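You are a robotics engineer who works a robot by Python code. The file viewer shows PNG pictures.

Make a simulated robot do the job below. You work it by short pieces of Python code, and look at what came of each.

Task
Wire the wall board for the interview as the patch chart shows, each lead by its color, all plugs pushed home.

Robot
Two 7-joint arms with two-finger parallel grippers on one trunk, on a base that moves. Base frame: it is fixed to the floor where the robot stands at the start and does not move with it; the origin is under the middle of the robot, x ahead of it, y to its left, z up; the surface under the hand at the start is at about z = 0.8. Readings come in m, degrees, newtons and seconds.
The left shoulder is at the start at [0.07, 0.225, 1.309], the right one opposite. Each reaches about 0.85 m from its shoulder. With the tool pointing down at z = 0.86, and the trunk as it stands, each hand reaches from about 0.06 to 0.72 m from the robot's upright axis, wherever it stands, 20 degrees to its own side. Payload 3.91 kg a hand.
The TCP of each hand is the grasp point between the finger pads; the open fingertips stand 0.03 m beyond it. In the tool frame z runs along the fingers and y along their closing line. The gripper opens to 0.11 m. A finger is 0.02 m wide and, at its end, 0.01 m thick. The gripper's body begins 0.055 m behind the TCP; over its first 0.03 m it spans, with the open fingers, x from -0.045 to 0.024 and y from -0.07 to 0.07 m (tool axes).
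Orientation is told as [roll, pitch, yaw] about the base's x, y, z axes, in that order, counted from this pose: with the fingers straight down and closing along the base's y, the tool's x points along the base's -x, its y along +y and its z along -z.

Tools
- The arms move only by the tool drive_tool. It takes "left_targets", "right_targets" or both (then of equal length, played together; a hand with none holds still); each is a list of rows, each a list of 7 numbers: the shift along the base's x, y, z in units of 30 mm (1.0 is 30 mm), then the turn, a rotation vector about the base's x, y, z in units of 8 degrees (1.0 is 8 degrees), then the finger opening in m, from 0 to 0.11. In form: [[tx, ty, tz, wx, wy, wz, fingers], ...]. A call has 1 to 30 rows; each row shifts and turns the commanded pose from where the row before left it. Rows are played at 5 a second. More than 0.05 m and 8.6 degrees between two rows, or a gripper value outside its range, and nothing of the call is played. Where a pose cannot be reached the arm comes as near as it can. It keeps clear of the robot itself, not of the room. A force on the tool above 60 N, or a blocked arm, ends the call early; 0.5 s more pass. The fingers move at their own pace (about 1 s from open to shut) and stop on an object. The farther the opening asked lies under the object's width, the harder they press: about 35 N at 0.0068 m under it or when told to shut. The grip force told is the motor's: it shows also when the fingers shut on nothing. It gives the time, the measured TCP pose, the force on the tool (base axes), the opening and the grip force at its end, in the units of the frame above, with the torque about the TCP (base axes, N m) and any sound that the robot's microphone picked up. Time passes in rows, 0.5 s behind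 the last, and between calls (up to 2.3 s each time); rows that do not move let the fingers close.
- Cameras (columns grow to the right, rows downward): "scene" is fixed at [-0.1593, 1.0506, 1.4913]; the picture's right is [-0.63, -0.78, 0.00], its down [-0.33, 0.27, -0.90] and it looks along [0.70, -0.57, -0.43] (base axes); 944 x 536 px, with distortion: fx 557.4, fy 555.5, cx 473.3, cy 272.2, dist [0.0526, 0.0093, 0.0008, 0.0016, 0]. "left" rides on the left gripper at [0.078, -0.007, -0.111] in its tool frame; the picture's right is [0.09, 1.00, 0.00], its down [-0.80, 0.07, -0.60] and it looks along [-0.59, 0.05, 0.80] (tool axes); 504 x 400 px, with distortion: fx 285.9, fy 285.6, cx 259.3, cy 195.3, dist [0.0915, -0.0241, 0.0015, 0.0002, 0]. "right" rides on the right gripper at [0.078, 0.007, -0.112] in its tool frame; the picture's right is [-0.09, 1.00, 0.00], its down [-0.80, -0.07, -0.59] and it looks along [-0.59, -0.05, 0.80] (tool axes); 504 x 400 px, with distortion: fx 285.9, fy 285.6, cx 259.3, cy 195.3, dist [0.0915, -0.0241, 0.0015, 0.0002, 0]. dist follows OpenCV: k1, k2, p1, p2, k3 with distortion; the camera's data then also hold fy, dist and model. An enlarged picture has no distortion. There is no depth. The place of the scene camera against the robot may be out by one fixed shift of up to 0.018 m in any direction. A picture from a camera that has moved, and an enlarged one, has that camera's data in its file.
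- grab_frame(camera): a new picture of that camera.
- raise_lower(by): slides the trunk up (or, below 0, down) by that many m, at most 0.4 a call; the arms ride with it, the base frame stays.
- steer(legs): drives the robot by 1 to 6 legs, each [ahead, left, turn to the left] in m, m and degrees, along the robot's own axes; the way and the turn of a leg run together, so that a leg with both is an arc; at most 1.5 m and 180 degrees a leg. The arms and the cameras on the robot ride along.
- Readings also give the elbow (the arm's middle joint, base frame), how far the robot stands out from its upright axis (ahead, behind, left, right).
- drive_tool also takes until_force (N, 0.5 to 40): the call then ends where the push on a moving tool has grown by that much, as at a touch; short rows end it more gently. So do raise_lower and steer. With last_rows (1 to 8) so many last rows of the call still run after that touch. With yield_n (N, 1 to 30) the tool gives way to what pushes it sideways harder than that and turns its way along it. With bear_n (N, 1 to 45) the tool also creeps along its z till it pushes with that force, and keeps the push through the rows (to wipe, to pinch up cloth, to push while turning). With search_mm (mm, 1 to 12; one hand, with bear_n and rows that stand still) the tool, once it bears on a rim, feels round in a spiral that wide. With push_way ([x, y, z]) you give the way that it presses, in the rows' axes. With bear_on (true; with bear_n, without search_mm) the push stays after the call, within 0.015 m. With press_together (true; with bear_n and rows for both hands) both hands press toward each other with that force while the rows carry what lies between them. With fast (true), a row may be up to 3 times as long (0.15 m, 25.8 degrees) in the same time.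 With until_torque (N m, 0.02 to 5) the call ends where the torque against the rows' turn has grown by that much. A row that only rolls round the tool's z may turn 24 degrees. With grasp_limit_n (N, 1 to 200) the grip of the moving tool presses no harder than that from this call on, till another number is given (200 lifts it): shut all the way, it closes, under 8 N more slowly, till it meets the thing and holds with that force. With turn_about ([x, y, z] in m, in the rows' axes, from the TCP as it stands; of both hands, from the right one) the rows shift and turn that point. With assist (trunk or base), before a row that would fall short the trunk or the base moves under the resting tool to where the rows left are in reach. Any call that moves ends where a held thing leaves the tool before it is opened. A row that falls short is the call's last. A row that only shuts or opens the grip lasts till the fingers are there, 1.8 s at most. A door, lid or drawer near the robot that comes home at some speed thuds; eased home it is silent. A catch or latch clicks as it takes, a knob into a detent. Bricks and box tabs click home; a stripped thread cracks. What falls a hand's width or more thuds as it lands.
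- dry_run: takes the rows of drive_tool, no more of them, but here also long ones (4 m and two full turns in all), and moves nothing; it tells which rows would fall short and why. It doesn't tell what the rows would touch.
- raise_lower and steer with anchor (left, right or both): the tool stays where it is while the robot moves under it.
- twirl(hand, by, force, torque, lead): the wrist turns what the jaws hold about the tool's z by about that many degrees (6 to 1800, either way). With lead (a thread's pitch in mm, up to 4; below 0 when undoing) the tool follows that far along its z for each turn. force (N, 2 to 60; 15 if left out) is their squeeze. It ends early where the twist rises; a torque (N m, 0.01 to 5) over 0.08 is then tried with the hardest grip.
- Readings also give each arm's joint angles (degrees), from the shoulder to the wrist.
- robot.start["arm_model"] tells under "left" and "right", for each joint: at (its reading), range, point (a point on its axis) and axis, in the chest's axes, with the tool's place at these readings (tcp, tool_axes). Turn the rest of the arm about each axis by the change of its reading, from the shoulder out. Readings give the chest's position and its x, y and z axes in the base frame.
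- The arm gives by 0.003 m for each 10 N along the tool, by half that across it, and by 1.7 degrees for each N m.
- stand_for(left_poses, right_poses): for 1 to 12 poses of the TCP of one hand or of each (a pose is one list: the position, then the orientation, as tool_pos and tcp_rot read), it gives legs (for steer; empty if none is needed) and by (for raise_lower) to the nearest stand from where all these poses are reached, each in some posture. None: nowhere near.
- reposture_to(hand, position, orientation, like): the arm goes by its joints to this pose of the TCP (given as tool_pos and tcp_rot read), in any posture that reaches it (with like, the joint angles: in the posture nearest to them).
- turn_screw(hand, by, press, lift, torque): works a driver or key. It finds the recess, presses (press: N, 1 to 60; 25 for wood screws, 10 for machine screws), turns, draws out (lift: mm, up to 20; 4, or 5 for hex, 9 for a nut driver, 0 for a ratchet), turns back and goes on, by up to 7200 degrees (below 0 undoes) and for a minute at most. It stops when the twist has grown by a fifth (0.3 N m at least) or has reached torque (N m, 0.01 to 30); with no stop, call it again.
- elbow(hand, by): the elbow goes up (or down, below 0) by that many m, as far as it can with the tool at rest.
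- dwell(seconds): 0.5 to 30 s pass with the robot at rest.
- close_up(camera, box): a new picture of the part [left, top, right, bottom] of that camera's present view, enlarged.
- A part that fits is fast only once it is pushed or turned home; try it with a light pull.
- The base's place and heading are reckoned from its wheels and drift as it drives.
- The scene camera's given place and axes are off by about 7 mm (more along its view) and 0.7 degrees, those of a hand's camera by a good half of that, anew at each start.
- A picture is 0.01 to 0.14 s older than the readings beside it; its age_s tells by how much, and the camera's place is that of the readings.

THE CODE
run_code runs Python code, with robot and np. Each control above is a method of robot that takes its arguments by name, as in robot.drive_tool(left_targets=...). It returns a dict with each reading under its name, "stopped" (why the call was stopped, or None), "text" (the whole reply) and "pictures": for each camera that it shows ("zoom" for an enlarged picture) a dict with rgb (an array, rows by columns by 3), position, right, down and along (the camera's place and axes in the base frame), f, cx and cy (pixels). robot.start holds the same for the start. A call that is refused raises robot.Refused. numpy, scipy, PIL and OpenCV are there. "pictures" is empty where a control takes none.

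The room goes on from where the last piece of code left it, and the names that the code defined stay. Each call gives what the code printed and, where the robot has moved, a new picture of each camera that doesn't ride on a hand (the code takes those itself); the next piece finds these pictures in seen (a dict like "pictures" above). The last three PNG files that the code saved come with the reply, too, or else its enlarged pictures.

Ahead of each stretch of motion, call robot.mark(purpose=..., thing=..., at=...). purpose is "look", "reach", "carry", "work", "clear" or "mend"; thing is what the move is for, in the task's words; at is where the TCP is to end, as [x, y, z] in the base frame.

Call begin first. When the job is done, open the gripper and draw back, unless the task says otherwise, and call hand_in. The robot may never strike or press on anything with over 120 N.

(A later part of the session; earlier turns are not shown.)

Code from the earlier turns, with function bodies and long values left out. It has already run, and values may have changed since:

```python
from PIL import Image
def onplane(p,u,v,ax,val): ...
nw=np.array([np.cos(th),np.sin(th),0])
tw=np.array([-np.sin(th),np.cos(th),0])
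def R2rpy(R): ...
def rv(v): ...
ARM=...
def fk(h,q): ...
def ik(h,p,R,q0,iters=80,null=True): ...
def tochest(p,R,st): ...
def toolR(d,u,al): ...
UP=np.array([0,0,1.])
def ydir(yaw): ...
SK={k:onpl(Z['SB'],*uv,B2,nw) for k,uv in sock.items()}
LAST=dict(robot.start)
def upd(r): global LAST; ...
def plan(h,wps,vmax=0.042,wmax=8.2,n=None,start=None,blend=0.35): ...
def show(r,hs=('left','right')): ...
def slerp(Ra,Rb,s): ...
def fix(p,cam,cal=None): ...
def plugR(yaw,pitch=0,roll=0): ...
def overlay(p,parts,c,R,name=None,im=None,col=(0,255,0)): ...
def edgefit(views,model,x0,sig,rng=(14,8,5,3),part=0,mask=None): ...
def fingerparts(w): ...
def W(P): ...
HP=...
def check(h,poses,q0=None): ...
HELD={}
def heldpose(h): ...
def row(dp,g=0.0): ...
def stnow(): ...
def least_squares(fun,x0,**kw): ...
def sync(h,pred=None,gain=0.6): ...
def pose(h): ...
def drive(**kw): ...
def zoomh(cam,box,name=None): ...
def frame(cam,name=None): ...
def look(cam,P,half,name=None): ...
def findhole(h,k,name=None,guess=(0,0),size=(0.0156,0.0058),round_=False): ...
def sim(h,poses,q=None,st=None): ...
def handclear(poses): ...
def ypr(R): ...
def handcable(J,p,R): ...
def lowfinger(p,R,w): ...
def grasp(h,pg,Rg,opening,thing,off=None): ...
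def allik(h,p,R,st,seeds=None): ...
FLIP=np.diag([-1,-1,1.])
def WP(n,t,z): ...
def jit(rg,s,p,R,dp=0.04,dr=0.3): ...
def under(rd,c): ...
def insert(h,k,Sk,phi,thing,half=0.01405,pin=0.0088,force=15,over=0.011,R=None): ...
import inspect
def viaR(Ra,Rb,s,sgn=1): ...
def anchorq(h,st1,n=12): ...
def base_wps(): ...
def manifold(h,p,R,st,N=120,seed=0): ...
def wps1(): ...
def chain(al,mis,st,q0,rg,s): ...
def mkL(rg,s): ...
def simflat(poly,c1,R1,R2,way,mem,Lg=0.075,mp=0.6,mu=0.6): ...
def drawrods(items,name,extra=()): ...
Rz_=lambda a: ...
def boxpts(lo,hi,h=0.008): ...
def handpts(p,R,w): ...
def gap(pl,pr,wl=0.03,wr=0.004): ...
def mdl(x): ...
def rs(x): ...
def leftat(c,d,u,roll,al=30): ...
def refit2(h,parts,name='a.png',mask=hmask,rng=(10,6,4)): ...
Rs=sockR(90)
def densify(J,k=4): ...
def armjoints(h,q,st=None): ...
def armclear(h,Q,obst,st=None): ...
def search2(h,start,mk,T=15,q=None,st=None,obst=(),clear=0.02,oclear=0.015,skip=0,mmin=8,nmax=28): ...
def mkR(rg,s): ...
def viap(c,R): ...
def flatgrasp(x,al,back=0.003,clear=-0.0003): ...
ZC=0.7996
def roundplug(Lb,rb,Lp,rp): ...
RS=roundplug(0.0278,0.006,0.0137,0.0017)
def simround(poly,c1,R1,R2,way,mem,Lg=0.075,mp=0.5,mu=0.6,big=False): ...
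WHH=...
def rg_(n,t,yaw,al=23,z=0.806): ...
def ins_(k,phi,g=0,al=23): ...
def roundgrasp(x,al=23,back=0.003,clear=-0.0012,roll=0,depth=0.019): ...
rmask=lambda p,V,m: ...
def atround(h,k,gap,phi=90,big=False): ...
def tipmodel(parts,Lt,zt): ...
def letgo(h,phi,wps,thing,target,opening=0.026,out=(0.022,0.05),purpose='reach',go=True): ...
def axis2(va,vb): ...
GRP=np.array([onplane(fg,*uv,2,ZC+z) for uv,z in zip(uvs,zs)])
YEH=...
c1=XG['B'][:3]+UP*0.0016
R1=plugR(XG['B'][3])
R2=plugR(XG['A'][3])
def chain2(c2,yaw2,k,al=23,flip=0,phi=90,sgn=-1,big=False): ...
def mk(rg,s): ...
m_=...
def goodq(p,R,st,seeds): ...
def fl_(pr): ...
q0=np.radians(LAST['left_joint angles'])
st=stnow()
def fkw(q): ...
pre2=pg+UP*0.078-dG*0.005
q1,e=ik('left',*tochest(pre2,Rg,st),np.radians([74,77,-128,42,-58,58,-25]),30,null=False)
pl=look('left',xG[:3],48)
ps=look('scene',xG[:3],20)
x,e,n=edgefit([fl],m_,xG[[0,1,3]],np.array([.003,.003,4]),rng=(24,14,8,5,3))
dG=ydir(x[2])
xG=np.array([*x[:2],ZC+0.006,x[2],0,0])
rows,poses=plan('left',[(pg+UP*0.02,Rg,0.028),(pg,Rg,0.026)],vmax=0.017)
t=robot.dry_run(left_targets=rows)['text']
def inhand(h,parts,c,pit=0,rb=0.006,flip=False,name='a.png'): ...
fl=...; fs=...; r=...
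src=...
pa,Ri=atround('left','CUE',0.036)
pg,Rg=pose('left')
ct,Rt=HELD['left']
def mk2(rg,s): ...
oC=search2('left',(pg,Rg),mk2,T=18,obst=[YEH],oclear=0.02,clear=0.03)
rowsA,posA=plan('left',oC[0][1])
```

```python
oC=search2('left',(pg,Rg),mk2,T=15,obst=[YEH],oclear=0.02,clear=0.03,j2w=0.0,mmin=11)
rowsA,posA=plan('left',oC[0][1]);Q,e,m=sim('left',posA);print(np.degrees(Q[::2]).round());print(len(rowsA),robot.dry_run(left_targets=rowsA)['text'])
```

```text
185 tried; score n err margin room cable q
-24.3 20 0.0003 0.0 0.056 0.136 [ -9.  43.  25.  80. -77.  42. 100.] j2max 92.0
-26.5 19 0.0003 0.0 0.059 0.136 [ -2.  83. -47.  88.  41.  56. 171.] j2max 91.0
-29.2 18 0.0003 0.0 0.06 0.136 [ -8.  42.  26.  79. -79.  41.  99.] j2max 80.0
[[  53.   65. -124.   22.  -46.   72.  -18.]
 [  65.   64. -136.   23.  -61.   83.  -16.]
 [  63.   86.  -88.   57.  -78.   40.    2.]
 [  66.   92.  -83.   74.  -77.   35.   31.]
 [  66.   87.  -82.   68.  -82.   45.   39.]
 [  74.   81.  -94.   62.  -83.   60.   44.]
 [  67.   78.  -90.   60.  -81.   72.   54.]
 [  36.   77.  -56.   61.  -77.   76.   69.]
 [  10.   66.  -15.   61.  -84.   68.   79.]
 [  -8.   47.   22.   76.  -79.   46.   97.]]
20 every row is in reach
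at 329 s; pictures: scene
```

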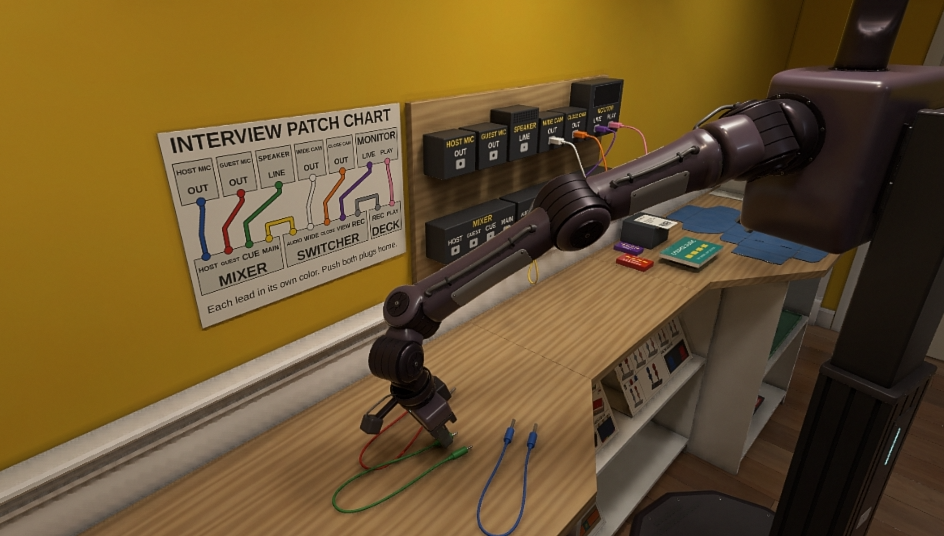

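```python
import inspect
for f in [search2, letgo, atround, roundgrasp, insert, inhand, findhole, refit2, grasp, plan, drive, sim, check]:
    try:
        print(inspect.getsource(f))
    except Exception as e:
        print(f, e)
```

```text
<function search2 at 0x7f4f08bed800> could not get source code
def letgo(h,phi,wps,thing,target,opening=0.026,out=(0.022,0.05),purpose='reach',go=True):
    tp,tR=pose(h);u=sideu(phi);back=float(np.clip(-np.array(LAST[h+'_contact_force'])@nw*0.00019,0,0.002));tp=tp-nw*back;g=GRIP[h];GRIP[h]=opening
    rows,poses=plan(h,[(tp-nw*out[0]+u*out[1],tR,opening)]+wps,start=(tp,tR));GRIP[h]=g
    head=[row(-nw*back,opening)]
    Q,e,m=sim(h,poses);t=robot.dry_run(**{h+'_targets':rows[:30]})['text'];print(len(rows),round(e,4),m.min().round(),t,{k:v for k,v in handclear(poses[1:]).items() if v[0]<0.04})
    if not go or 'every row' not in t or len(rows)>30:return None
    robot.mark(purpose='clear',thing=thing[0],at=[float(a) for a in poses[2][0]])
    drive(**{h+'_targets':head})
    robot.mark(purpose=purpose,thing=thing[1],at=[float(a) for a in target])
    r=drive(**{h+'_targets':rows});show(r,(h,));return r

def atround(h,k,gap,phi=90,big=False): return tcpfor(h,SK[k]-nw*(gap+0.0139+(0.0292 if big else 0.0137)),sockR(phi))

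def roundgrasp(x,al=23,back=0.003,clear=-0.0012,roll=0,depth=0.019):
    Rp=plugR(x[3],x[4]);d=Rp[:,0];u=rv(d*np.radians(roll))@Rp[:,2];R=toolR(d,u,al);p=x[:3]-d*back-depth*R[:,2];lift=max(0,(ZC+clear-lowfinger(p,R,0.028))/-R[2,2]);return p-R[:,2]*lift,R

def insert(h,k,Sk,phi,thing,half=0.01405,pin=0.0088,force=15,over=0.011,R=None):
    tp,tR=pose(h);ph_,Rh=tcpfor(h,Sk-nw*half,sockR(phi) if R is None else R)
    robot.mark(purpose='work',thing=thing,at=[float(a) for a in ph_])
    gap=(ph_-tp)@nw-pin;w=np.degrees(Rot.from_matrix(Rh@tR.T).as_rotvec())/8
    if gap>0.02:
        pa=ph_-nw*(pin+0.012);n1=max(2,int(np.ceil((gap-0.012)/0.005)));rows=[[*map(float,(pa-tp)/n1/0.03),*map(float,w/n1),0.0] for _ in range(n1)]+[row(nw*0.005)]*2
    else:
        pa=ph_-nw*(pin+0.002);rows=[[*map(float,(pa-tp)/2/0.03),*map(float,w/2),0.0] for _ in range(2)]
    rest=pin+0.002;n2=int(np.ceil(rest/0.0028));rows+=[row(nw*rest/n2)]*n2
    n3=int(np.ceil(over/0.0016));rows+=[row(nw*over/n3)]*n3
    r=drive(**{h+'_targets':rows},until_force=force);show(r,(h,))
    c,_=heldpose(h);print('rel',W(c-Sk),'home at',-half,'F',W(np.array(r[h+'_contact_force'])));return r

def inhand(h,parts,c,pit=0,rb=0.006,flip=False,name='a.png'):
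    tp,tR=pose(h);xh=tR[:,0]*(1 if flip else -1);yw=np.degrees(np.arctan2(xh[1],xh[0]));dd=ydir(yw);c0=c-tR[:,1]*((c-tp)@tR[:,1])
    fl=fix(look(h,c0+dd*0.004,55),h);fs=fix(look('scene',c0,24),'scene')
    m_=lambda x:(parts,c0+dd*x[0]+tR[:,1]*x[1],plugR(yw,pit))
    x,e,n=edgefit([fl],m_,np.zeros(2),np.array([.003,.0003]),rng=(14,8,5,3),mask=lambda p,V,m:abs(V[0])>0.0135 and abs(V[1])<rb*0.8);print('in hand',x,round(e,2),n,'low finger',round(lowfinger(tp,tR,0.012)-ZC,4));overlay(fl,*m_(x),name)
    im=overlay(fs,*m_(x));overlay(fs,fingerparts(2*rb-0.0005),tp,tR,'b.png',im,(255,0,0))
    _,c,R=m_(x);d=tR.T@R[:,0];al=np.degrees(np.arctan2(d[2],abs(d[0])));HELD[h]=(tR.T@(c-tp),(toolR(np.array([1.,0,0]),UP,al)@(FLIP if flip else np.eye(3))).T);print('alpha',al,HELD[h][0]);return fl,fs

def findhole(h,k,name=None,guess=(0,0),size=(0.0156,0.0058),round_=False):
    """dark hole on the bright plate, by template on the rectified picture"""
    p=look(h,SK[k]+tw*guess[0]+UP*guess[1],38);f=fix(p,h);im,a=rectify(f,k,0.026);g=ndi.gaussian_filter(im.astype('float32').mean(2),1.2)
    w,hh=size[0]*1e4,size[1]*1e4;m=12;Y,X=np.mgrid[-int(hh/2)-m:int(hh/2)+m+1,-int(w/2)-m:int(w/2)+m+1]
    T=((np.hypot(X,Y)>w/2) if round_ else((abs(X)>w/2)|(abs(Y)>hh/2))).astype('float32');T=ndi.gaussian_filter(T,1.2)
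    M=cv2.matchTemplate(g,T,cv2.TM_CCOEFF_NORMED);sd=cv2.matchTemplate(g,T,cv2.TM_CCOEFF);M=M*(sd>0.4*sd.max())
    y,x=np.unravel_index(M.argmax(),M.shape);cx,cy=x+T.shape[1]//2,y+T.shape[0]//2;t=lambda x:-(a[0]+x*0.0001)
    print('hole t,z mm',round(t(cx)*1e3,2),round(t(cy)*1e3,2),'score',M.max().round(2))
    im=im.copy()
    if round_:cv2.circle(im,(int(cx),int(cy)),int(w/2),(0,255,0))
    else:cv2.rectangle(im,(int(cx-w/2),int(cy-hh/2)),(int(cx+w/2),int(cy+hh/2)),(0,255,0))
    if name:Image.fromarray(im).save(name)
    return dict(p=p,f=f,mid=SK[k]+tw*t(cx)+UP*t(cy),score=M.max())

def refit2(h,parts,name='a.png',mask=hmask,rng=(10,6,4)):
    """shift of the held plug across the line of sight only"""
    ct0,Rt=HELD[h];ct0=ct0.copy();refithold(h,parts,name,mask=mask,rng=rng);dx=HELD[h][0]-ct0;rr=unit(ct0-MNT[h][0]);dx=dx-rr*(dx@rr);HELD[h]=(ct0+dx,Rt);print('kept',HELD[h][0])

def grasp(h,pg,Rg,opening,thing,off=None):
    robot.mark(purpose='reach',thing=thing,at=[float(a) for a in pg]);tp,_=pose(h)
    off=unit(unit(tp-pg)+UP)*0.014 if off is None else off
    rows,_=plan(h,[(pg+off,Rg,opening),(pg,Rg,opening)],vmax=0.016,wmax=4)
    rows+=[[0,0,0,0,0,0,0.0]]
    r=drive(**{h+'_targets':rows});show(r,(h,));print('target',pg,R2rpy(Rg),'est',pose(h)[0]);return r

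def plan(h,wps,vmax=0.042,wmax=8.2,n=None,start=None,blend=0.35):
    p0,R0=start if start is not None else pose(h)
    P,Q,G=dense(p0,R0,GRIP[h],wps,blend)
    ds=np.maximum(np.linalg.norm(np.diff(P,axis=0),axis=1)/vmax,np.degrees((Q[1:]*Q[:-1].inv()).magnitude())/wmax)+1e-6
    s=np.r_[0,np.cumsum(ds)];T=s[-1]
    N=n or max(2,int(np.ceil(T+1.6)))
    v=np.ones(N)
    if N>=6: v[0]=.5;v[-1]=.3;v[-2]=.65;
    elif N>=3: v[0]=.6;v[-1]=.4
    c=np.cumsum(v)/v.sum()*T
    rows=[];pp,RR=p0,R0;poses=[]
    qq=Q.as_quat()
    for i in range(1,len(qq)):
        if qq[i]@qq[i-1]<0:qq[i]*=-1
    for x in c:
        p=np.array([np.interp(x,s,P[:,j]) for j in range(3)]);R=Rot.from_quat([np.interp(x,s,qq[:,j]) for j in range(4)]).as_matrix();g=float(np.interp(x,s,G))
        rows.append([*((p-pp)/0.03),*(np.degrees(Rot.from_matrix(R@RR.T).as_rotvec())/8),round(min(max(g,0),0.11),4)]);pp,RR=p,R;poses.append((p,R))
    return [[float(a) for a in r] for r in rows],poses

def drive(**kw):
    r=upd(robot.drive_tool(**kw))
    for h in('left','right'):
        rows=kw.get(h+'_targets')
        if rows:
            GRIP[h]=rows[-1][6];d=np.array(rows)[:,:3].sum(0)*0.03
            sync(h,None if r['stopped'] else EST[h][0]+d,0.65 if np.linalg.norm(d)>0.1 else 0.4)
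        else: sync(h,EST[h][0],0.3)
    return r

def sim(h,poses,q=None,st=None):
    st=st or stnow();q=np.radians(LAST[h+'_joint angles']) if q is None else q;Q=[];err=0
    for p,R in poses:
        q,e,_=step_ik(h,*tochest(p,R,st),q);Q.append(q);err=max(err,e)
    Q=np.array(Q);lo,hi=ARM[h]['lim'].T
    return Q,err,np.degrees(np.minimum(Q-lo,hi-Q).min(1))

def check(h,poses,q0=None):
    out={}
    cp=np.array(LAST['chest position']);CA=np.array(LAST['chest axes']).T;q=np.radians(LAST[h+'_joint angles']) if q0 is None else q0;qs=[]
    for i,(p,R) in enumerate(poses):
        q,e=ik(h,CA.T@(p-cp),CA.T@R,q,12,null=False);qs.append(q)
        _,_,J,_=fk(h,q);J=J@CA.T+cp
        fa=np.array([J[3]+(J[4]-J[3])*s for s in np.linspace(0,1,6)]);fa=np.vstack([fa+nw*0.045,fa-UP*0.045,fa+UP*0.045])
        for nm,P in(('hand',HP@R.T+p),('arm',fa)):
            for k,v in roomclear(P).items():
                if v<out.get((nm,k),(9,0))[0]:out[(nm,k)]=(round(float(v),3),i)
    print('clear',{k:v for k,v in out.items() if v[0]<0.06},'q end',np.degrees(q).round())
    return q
at 329 s; pictures: none, as the robot has not moved
```

```python
r=robot.grab_frame(camera='scene');Image.fromarray(r['pictures']['scene']['rgb']).save('a.png')
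r=robot.grab_frame(camera='left');Image.fromarray(r['pictures']['left']['rgb']).save('b.png')
print(r['text'][:1500])
print([np.degrees(ARM['left']['lim']).round().tolist()])
for o in oC[:5]: print([ (np.round(a,3) if not isinstance(a,list) else '') for a in o])
```

```text
taken
[[[-66.0, 170.0], [-23.0, 147.0], [-147.0, 147.0], [2.0, 144.0], [-84.0, 84.0], [-115.0, 115.0], [-172.0, 172.0]]]
Traceback (most recent call last):
  File "code234", line 5, in <module>
    for o in oC[:5]: print([ (np.round(a,3) if not isinstance(a,list) else '') for a in o])
                              ~~~~~~~~^^^^^
numpy._core._exceptions._UFuncNoLoopError: ufunc 'multiply' did not contain a loop with signature matching types (dtype('<U5'), dtype('float64')) -> None
at 329 s; pictures: a.png, b.png
```

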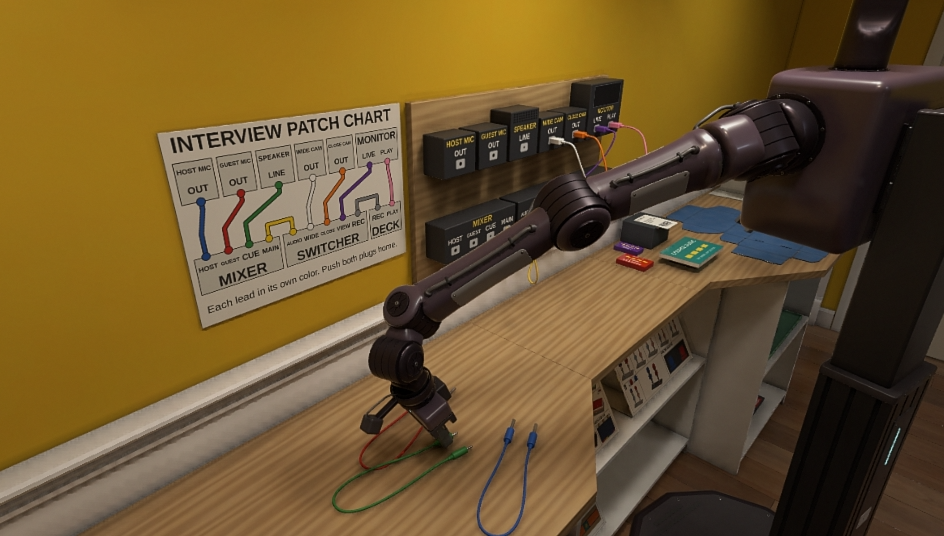

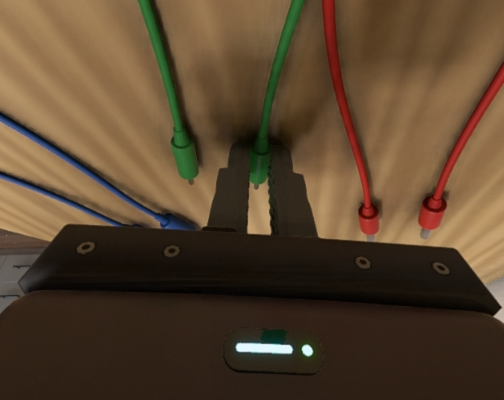

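```python
for o in oC[:2]:
    rows,P=plan('left',o[1]);Q,e,m=sim('left',P)
    print(len(rows),e)
    for q,mm,(p,R) in zip(Q,m,P):print(np.degrees(q).round().astype(int),int(mm),W(p).round(3))
    print(robot.dry_run(left_targets=rows)['text'])
A=allik('left',pa,Ri,stnow());print(A[:20])
```

```text
20 0.0002952793674040941
[  53   65 -124   22  -46   72  -18] 19 [0.555 0.526 0.844]
[  56   63 -131   19  -48   82  -13] 15 [0.56  0.518 0.871]
[  65   64 -136   23  -61   83  -16] 11 [0.568 0.5   0.901]
[  69   71 -112   30  -84   58  -23] 0 [0.579 0.471 0.928]
[ 63  86 -88  57 -78  40   2] 5 [0.59  0.441 0.953]
[ 64  91 -84  70 -75  36  19] 8 [0.602 0.41  0.976]
[ 66  92 -83  74 -77  35  31] 7 [0.612 0.381 0.995]
[ 67  90 -82  73 -79  39  37] 5 [0.619 0.362 1.003]
[ 66  87 -82  68 -82  45  39] 2 [0.624 0.348 1.007]
[ 67  84 -84  64 -84  51  41] 0 [0.629 0.334 1.01 ]
[ 74  81 -94  62 -83  60  44] 0 [0.633 0.32  1.013]
[ 71  79 -94  60 -83  66  48] 0 [0.638 0.306 1.016]
[ 67  78 -90  60 -81  72  54] 3 [0.643 0.293 1.019]
[ 55  79 -78  61 -76  76  63] 7 [0.648 0.279 1.022]
[ 36  77 -56  61 -77  76  69] 6 [0.653 0.265 1.025]
[ 22  72 -35  59 -84  73  70] 0 [0.657 0.251 1.028]
[ 10  66 -15  61 -84  68  79] 0 [0.662 0.237 1.031]
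[ -1  55   9  67 -84  57  89] 0 [0.668 0.219 1.034]
[ -8  47  22  76 -79  46  97] 5 [0.673 0.203 1.035]
[ -9  43  25  80 -77  42 100] 7 [0.675 0.195 1.035]
every row is in reach
19 0.00029737859677637994
[  54   65 -125   23  -48   71  -19] 20 [0.554 0.525 0.846]
[  60   64 -134   22  -53   79  -16] 12 [0.557 0.515 0.875]
[  65   63 -141   22  -60   84  -14] 6 [0.562 0.501 0.899]
[  70   63 -141   24  -69   84  -14] 5 [0.571 0.483 0.914]
[  72   63 -138   25  -80   81  -14] 4 [0.581 0.463 0.927]
[  77   70 -124   34  -84   65   -4] 0 [0.591 0.443 0.94 ]
[  78   76 -112   44  -84   55   10] 0 [0.6   0.423 0.953]
[  77   79 -106   50  -83   53   23] 0 [0.61  0.402 0.965]
[  76   81 -102   55  -82   54   34] 2 [0.619 0.381 0.977]
[ 75  82 -99  58 -79  57  44] 4 [0.627 0.36  0.986]
[ 72  83 -96  61 -75  62  54] 8 [0.634 0.34  0.995]
[ 67  84 -93  65 -67  68  65] 16 [0.64  0.321 1.001]
[ 56  87 -85  71 -48  72  85] 35 [0.645 0.303 1.008]
[ 46  91 -84  78  -8  75 121] 39 [0.651 0.284 1.014]
[ 43  88 -91  77  30  73 154] 18 [0.656 0.266 1.02 ]
[ 33  84 -85  76  50  69 172] 0 [0.662 0.248 1.026]
[ -2  82 -46  80  44  67 172] 0 [0.667 0.229 1.032]
[ -2  83 -46  85  43  60 172] 0 [0.672 0.207 1.035]
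[ -2  83 -47  88  41  56 171] 0 [0.675 0.195 1.035]
every row is in reach
[(36, [-21, 56, 16, 87, -47, 55, 116]), (29, [-19, 53, 17, 85, -54, 53, 112]), (29, [-19, 53, 17, 85, -54, 53, 112]), (9, [-25, 80, -17, 90, 27, 59, 163])]
at 329 s; pictures: scene
```

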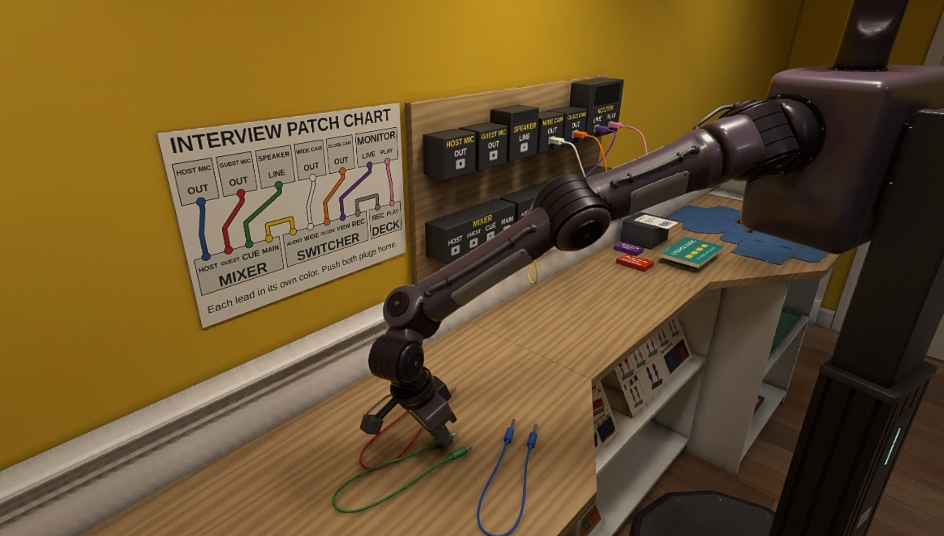

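```python
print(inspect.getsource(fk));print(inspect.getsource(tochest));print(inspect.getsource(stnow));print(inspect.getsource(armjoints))
def fkw(h,q,st=None):
    st=st or stnow();p,R,P,_=fk(h,q);cp,CA=st[0],st[1];return CA@p+cp,CA@R
p_,R_=fkw('left',np.radians(LAST['left_joint angles']));print(p_,pose('left')[0])
```

```text
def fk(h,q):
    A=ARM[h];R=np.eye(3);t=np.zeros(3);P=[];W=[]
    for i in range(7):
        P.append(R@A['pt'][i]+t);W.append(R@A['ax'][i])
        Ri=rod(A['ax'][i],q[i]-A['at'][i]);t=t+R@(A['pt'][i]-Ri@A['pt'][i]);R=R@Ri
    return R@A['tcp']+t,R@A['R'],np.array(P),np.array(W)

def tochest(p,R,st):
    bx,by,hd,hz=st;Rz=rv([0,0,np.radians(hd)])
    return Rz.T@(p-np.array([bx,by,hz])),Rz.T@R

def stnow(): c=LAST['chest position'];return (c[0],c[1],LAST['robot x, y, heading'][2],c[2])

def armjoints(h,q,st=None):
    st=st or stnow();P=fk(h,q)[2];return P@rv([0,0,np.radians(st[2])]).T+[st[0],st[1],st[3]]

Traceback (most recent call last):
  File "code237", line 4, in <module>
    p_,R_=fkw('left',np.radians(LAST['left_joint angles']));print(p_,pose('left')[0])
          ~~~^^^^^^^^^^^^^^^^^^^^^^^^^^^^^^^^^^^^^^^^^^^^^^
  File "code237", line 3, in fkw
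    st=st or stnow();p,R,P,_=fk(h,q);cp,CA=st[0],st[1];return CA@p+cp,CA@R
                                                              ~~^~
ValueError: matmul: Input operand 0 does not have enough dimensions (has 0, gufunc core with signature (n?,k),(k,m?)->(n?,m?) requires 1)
at 329 s; pictures: none, as the robot has not moved
```

```python
def fkw(h,q,st=None):
    st=st or stnow();p,R,P,_=fk(h,q);Rz=rv([0,0,np.radians(st[2])]);return Rz@p+[st[0],st[1],st[3]],Rz@R
def jorient(h,q0,q1,pts,ss):
    """orientation of the tool at given places when the joints stay near their straight blend"""
    out=[];lo,hi=ARM[h]['lim'].T
    for p,s in zip(pts,ss):
        qn=q0+(q1-q0)*s
        sol=least_squares(lambda q:np.r_[(fkw(h,q)[0]-p)*300,(q-qn)*np.array([1,1,1,.5,1.5,1,1])],np.clip(qn,lo+.06,hi-.06),bounds=(lo+0.05,hi-0.05))
        out.append((p,fkw(h,sol.x)[1]));print(np.degrees(sol.x).round(),W(out[-1][1][:,2]).round(2))
    return out
q0=np.radians(LAST['left_joint angles']);q1=np.radians([-19,53,17,85,-54,53,112])
p0,R0=pose('left')
pts=[p0+UP*0.055-tw*0.02+nw*0.005,WP(0.585,0.44,0.95),WP(0.62,0.35,1.0),WP(0.652,0.26,1.028)]
v=jorient('left',q0,q1,pts,[0.1,0.35,0.6,0.85])
wps=[(p,R,0) for p,R in v]+[(pa,Ri,0)]
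rows,P=plan('left',wps);Q,e,m=sim('left',P)
print(len(rows),e)
for q,mm,(p,R) in zip(Q,m,P):print(np.degrees(q).round().astype(int),int(mm),W(p).round(3),W(R@HELD['left'][1][:,0]).round(2))
print(robot.dry_run(left_targets=rows)['text'],handclear(P[2:]))
```

```text
[  49.   78. -104.   35.  -49.   72.   -8.] [ 0.14 -0.58 -0.8 ]
[ 28.  89. -70.  55. -52.  73.  25.] [ 0.21 -0.75 -0.63]
[  8.  90. -39.  67. -56.  72.  59.] [ 0.14 -0.86 -0.49]
[-17.  68.   5.  72. -57.  73.  92.] [ 0.28 -0.96 -0.02]
19 0.0003483033508178655
[  51   67 -118   24  -45   69  -19] 22 [0.553 0.527 0.84 ] [-0.13 -0.99  0.04]
[  51   70 -114   27  -48   71  -16] 24 [0.555 0.521 0.857] [-0.02 -0.99  0.11]
[  51   73 -109   29  -52   73  -14] 27 [0.557 0.513 0.874] [ 0.09 -0.98  0.19]
[  51   75 -106   32  -56   74  -12] 27 [0.561 0.501 0.891] [ 0.2  -0.94  0.26]
[  52   77 -103   34  -62   75   -9] 22 [0.567 0.486 0.908] [ 0.31 -0.9   0.32]
[  54   78 -101   36  -68   76   -5] 16 [0.573 0.469 0.923] [ 0.41 -0.83  0.37]
[ 53  79 -96  38 -74  75  -2] 9 [0.581 0.451 0.939] [ 0.51 -0.76  0.4 ]
[ 52  78 -89  38 -83  73   0] 1 [0.589 0.43  0.954] [ 0.6  -0.69  0.4 ]
[ 44  81 -75  44 -84  69  10] 0 [0.598 0.406 0.969] [ 0.68 -0.62  0.39]
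[ 39  82 -66  50 -83  68  22] 0 [0.608 0.381 0.982] [ 0.75 -0.56  0.36]
[ 34  82 -58  53 -84  68  31] 0 [0.617 0.358 0.994] [ 0.81 -0.49  0.33]
[ 29  81 -51  55 -84  70  39] 0 [0.625 0.337 1.003] [ 0.85 -0.42  0.3 ]
[ 22  79 -42  56 -84  72  46] 0 [0.631 0.318 1.01 ] [ 0.89 -0.35  0.28]
[ 13  76 -29  57 -84  72  53] 0 [0.638 0.301 1.015] [ 0.92 -0.28  0.26]
[  4  71 -14  59 -84  71  60] 0 [0.644 0.283 1.021] [ 0.95 -0.21  0.22]
[ -3  64   1  63 -84  65  70] 0 [0.651 0.263 1.026] [ 0.97 -0.14  0.18]
[ -7  52  19  70 -83  51  85] 0 [0.662 0.231 1.031] [ 0.99 -0.07  0.09]
[ -8  45  24  76 -80  44  94] 3 [0.671 0.206 1.034] [ 1.   -0.02  0.03]
[ -8  42  26  79 -79  41  99] 5 [0.675 0.195 1.035] [ 1.  0. -0.]
every row is in reach {'counter': (0.092, 0), 'boxes': (0.06, 16), 'rail': (0.104, 16), 'wall': (0.115, 16)}
at 329 s; pictures: scene
```

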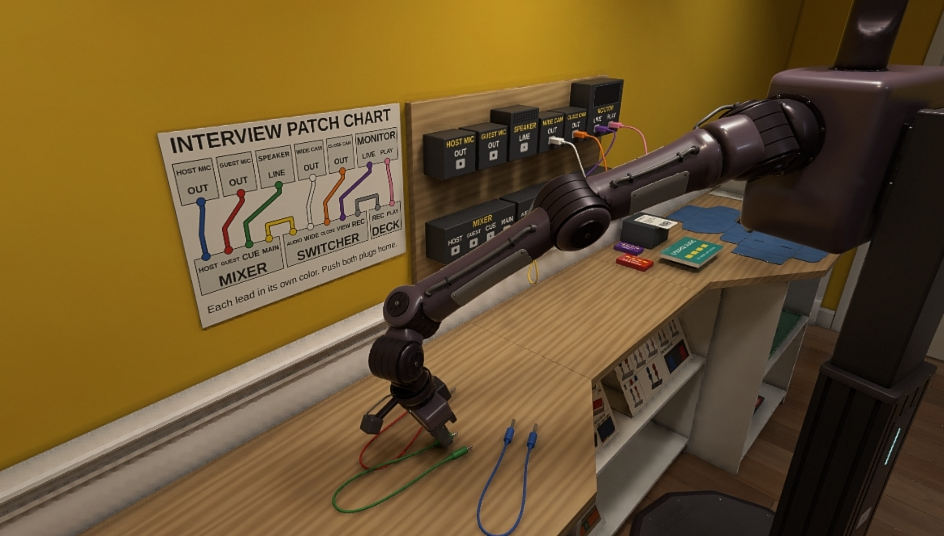

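```python
robot.mark(purpose='carry',thing='green plug to mixer CUE',at=[float(a) for a in pa])
r=drive(left_targets=rows);show(r,('left',));print('target',pa,R2rpy(Ri))
refit2('left',RS,mask=rmask)
s=findhole('left','CUE','b.png',size=(0.0046,0.0046),round_=True)
frame('left','c.png');c,Rh=heldpose('left');print(W(c-s['mid']),W(Rh[:,0]))
```

```text
stopped: None t 333.0
left [0.6359, 0.2996, 1.0361] [-89.6, 0.2, 32.2] F [0.1, -0.7, 0.2] M [0.0, -0.04, 0.0] w 0.0106 34.6 q [-14.7, 47.4, 23.3, 83.6, -67.9, 46.8, 105.2] el [0.2267, 0.3972, 1.1096]
  >> left joints allow a turn about the tool's z of: [340.0, -70.0]
target [0.6353 0.2998 1.0349] [-90.       0.      32.0198]
in hand [-0.0007  0.0001  0.0012  0.0183] 0.25 24 [-0.0033  0.0004  0.0298]
kept [-0.0026  0.0003  0.0286]
hole t,z mm -0.9 -0.3 score 0.95
[-0.0637  0.0011  0.0006] [ 1.      0.001  -0.0042]
at 334 s; pictures: scene, a.png, b.png, c.png
```

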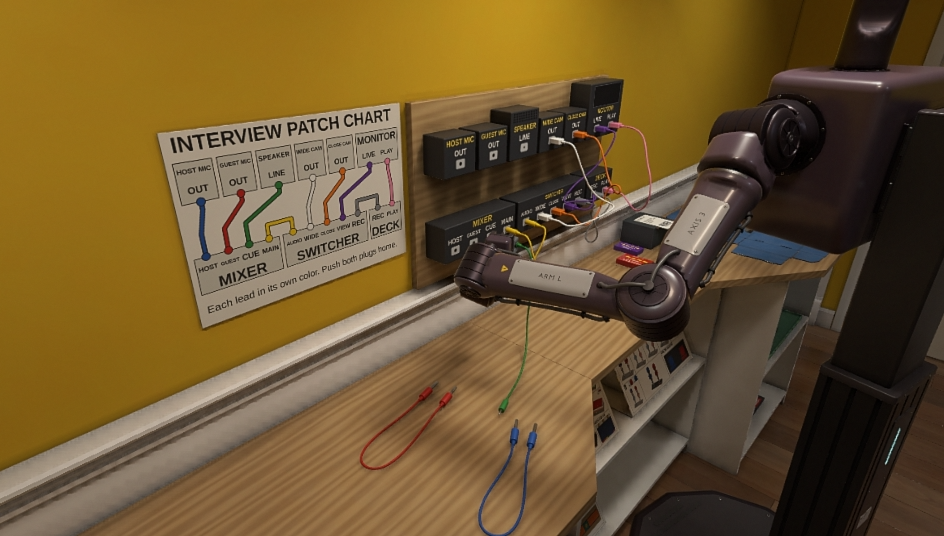

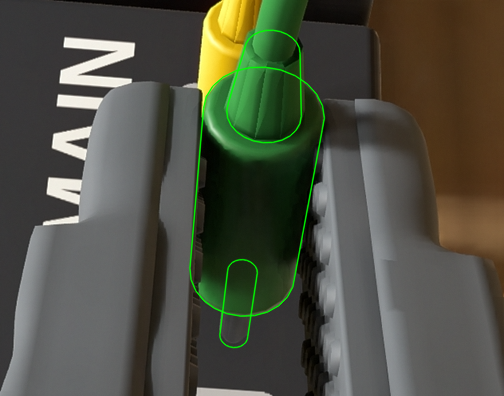

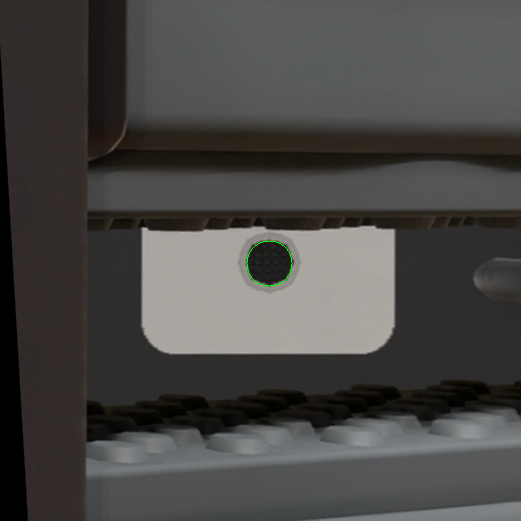

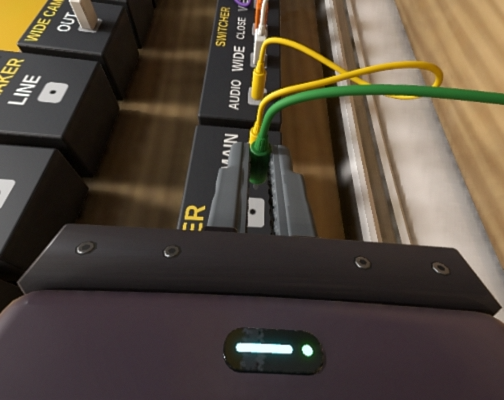

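```python
sSPK=findhole('left','SPK','a.png',size=(0.0046,0.0046),round_=True)
HOLE={'SPK':[sSPK['mid']],'CUE':[s['mid']]}
r=insert('left','CUE',s['mid']+tw*0.0005,90,'green plug into mixer CUE',half=0.0139,pin=0.0137)
look('left',SK['CUE']-nw*0.015,60,'b.png');look('scene',SK['CUE'],60,'c.png')
```

```text
hole t,z mm -1.9 1.2 score 0.98
stopped: stopped in row 19 (left hand): the force on the tool changed by as much as was asked; the commanded pose now lies on the row's line, as far along as the tool got t 337.9
left [0.6837, 0.3069, 1.0346] [-90.3, 0.3, 31.7] F [-7.9, 1.3, 2.0] M [-0.03, -0.1, -0.09] w 0.0106 35.6 q [0.5, 51.5, 9.2, 71.5, -67.0, 49.7, 103.8] el [0.2801, 0.4063, 1.1217]
  >> left joints allow a turn about the tool's z of: [340.0, -70.0] | heard: snap | stopped in row 19 (left hand): the force on the tool changed by as much as was asked; the commanded pose now lies on the row's line, as far along as the tool got
rel [-0.0152 -0.0001  0.0002] home at -0.0139 F [-7.5937  2.5368  2.    ]
at 338 s; pictures: scene, a.png, b.png, c.png
```

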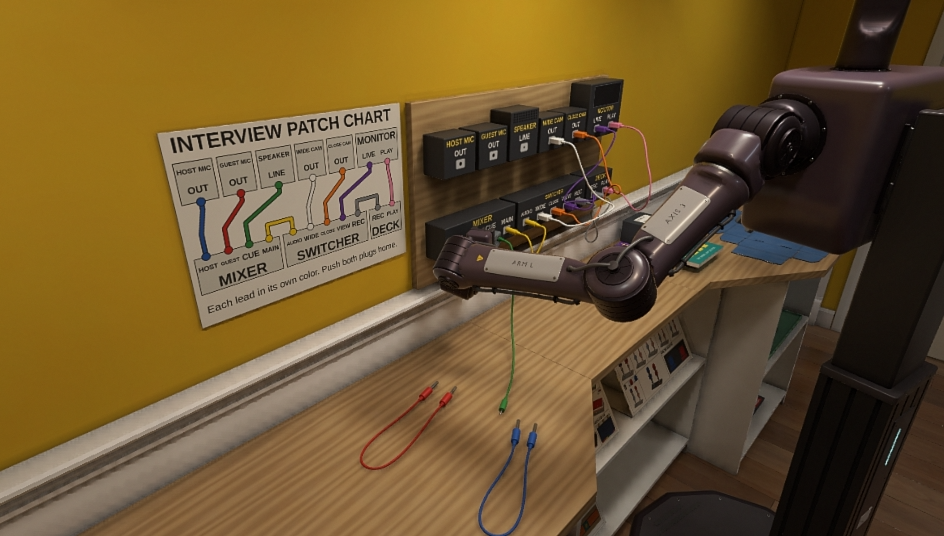

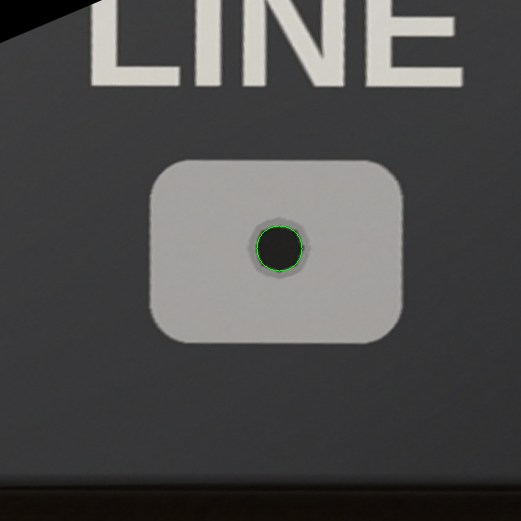

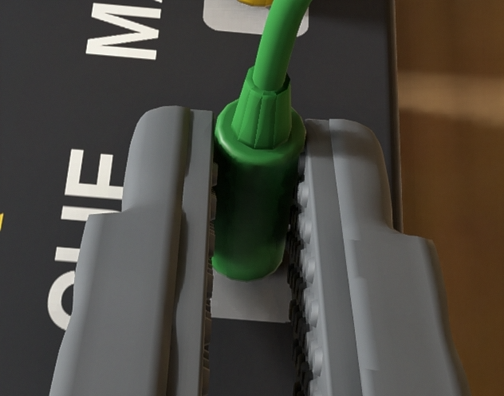

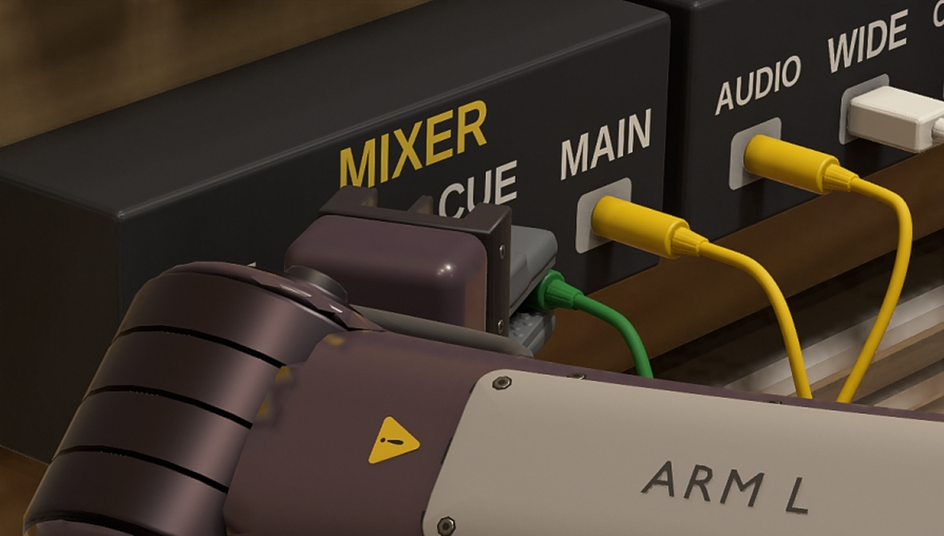

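```python
p=zoomh('scene',[470,385,550,430],'a.png');fs=fix(p,'scene')
p2=zoomh('scene',[400,220,660,460],'b.png')
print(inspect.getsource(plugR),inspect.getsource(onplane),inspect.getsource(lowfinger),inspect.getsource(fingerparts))
print(p['rgb'].shape)
```

```text
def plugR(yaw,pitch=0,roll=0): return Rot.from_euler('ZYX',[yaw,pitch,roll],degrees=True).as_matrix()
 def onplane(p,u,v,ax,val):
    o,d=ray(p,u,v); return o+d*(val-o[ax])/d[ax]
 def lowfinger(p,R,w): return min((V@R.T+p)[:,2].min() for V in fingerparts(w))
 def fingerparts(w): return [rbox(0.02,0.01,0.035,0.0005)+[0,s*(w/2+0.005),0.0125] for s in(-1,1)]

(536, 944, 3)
at 338 s; pictures: a.png, b.png
```

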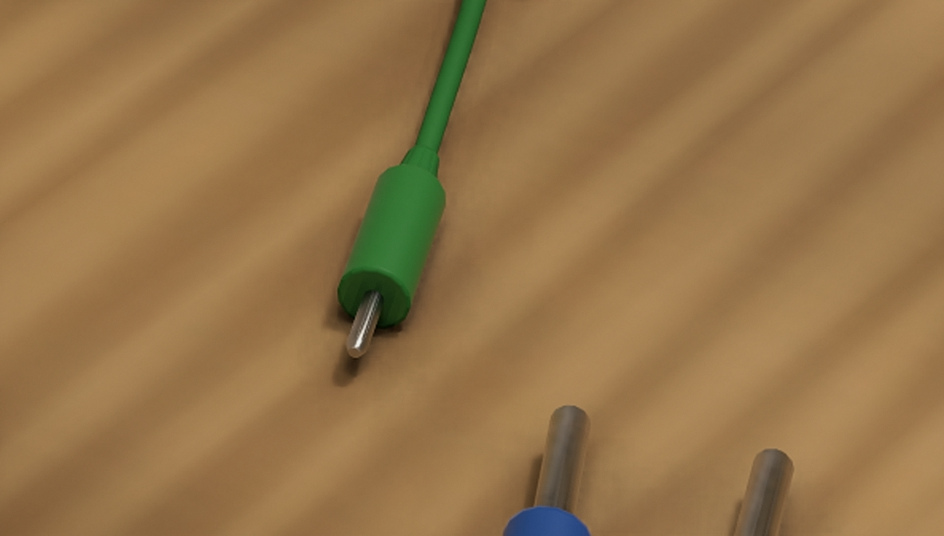

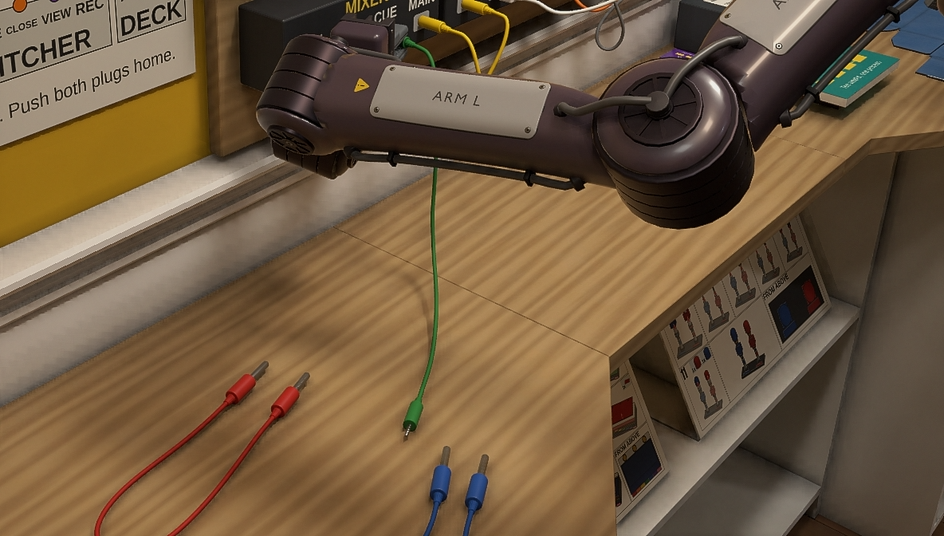

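```python
a=onplane(fs,374,296,2,ZC+0.006);b=onplane(fs,414,188,2,ZC+0.006);print(a,b,np.linalg.norm(a-b));yw=np.degrees(np.arctan2(*(a-b)[[1,0]]))
def mS(x): 
    return RS,np.array([x[0],x[1],ZC+0.006+0.0139*abs(np.sin(np.radians(x[3])))]),plugR(x[2],x[3])
x,e,n=edgefit([fs],mS,np.r_[((a+b)/2)[:2],yw,1.],np.array([.003,.003,8,4]));print(x,e,n);overlay(fs,*mS(x),'a.png')
xG=np.r_[mS(x)[1],x[2],x[3],0];print(W(xG[:3]))
f2=fix(p2,'scene')
for nm,uv in dict(blueB_tip=(447,447),blueA_tip=(485,455),redA_tip=(307,374)).items():print(nm,onplane(f2,*uv,2,ZC+0.0075),W(onplane(f2,*uv,2,ZC+0.0075)))
```

```text
[0.461  0.4692 0.8056] [0.4774 0.446  0.8056] 0.028371154729843584
[  0.4682   0.4589 126.2726  -2.4593] 0.5376937946276368 54
[0.5351 0.3789 0.8062]
blueB_tip [0.4199 0.4649 0.8071] [0.4883 0.3924 0.8071]
blueA_tip [0.3936 0.4472 0.8071] [0.4595 0.3791 0.8071]
redA_tip [0.5685 0.4962 0.8071] [0.64   0.3997 0.8071]
at 338 s; pictures: a.png
```

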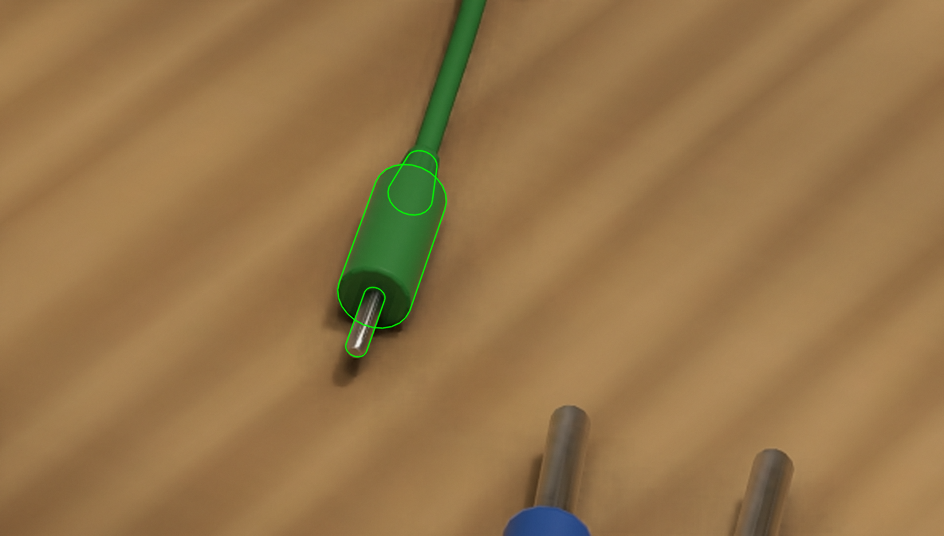

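```python
xG[4]=0;xG[2]=ZC+0.006
def heldfor(x,pg,Rg): return (Rg.T@(x[:3]-pg),Rg.T@plugR(x[3],x[4]))
H0=HELD['left']
for al in(25,30,35):
    pg,Rg=roundgrasp(xG,al,back=0.0025,clear=-0.0002);Rg=Rg@FLIP
    print('al',al,'pick',allik('left',pg,Rg,stnow())[:3])
    HELD['left']=heldfor(xG,pg,Rg);print(HELD['left'][0])
    for phi in(0,20,45,60,75,90):
        ph,Rh=atround('left','SPK',-0.0137,phi)
        print('  phi',phi,{k:v[0] for k,v in handclear([(ph,Rh)]).items() if k=='boxes' or k=='wall'},handcable(WHH,ph,Rh),allik('left',ph,Rh,stnow())[:2])
HELD['left']=H0
print(HP.shape,HP[HP[:,0]>0.05].round(3))
```

```text
al 25 pick [(18, [-17, 18, 25, 98, -6, -97, -66]), (18, [-18, 19, 21, 98, 5, -97, -75]), (10, [52, 74, -91, 89, -73, -24, 57])]
[ 0.0023 -0.      0.0287]
  phi 0 {'boxes': 0.028, 'wall': 0.027} [0.081 0.159 0.139] [(3, [137, 48, -118, 106, -80, 9, -24]), (3, [137, 48, -118, 106, -80, 9, -24])]
  phi 20 {'boxes': 0.014, 'wall': 0.027} [0.11  0.187 0.166] [(8, [123, 66, -100, 109, -75, 9, -27]), (8, [122, 66, -98, 109, -76, 8, -27])]
  phi 45 {'boxes': -0.022, 'wall': 0.027} [0.143 0.214 0.193] [(29, [109, 83, -92, 113, -54, 18, -27]), (28, [-6, 111, 10, 115, -30, 25, -16])]
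  phi 60 {'boxes': -0.028, 'wall': 0.027} [0.16  0.225 0.204] [(31, [12, 83, 2, 113, -45, 23, -27]), (30, [97, 90, -89, 114, -36, 25, -23])]
  phi 75 {'boxes': -0.028, 'wall': 0.027} [0.169 0.233 0.21 ] [(33, [-1, 67, 16, 111, -46, 25, -32]), (32, [-8, 73, 17, 112, -37, 28, -28])]
  phi 90 {'boxes': -0.028, 'wall': 0.027} [0.167 0.236 0.205] [(35, [-3, 54, 19, 109, -45, 30, -34]), (34, [-11, 64, 16, 110, -29, 33, -27])]
al 30 pick [(16, [-18, 24, 16, 96, 3, -99, -67]), (16, [-18, 24, 15, 96, 8, -99, -70]), (6, [59, 70, -99, 86, -77, -24, 61])]
[0.0022 0.     0.0296]
  phi 0 {'boxes': 0.036, 'wall': 0.041} [0.08  0.158 0.137] [(4, [136, 51, -115, 111, -80, 2, -21]), (4, [136, 51, -115, 111, -80, 2, -21])]
  phi 20 {'boxes': 0.026, 'wall': 0.041} [0.108 0.186 0.162] [(9, [120, 69, -96, 114, -74, 2, -25]), (9, [118, 69, -94, 114, -75, 2, -25])]
  phi 45 {'boxes': -0.014, 'wall': 0.041} [0.141 0.213 0.187] [(26, [106, 86, -89, 117, -51, 12, -25]), (26, [89, 86, -72, 117, -53, 11, -25])]
  phi 60 {'boxes': -0.014, 'wall': 0.041} [0.157 0.224 0.199] [(27, [1, 77, 15, 117, -48, 15, -28]), (26, [94, 93, -87, 118, -32, 19, -22])]
  phi 75 {'boxes': -0.014, 'wall': 0.041} [0.165 0.231 0.204] [(28, [-5, 63, 21, 115, -47, 18, -32]), (28, [-10, 68, 22, 116, -40, 20, -29])]
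  phi 90 {'boxes': -0.014, 'wall': 0.041} [0.162 0.234 0.198] [(31, [-6, 49, 23, 113, -46, 23, -34]), (30, [-12, 58, 21, 114, -33, 26, -29])]
al 35 pick [(13, [-17, 29, 8, 94, 10, -101, -66]), (13, [-17, 29, 8, 94, 10, -101, -66]), (3, [64, 64, -107, 83, -80, -23, 66])]
[ 0.002  -0.      0.0306]
  phi 0 {'boxes': 0.045, 'wall': 0.056} [0.079 0.157 0.133] [(4, [135, 53, -113, 116, -80, -4, -19]), (4, [135, 53, -113, 116, -80, -4, -19])]
  phi 20 {'boxes': 0.032, 'wall': 0.056} [0.106 0.185 0.157] [(22, [-16, 121, 30, 121, -49, 6, -15]), (10, [117, 71, -92, 119, -73, -4, -23])]
  phi 45 {'boxes': 0.001, 'wall': 0.056} [0.138 0.211 0.181] [(22, [87, 88, -71, 122, -49, 6, -23]), (22, [37, 84, -17, 121, -54, 4, -25])]
  phi 60 {'boxes': 0.001, 'wall': 0.056} [0.153 0.222 0.192] [(23, [-3, 73, 21, 121, -49, 7, -28]), (23, [-8, 76, 24, 121, -46, 8, -27])]
  phi 75 {'boxes': 0.001, 'wall': 0.056} [0.16  0.23  0.198] [(24, [-7, 58, 25, 119, -48, 11, -32]), (24, [-11, 63, 25, 120, -42, 13, -30])]
  phi 90 {'boxes': 0.001, 'wall': 0.056} [0.157 0.231 0.19 ] [(27, [-7, 44, 25, 117, -46, 16, -35]), (26, [-13, 52, 24, 118, -35, 19, -30])]
(48, 3) [[ 0.064 -0.027 -0.142]
 [ 0.064 -0.027 -0.098]
 [ 0.064  0.013 -0.142]
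 [ 0.064  0.013 -0.098]
 [ 0.108 -0.027 -0.142]
 [ 0.108 -0.027 -0.098]
 [ 0.108  0.013 -0.142]
 [ 0.108  0.013 -0.098]]
at 338 s; pictures: none, as the robot has not moved
```

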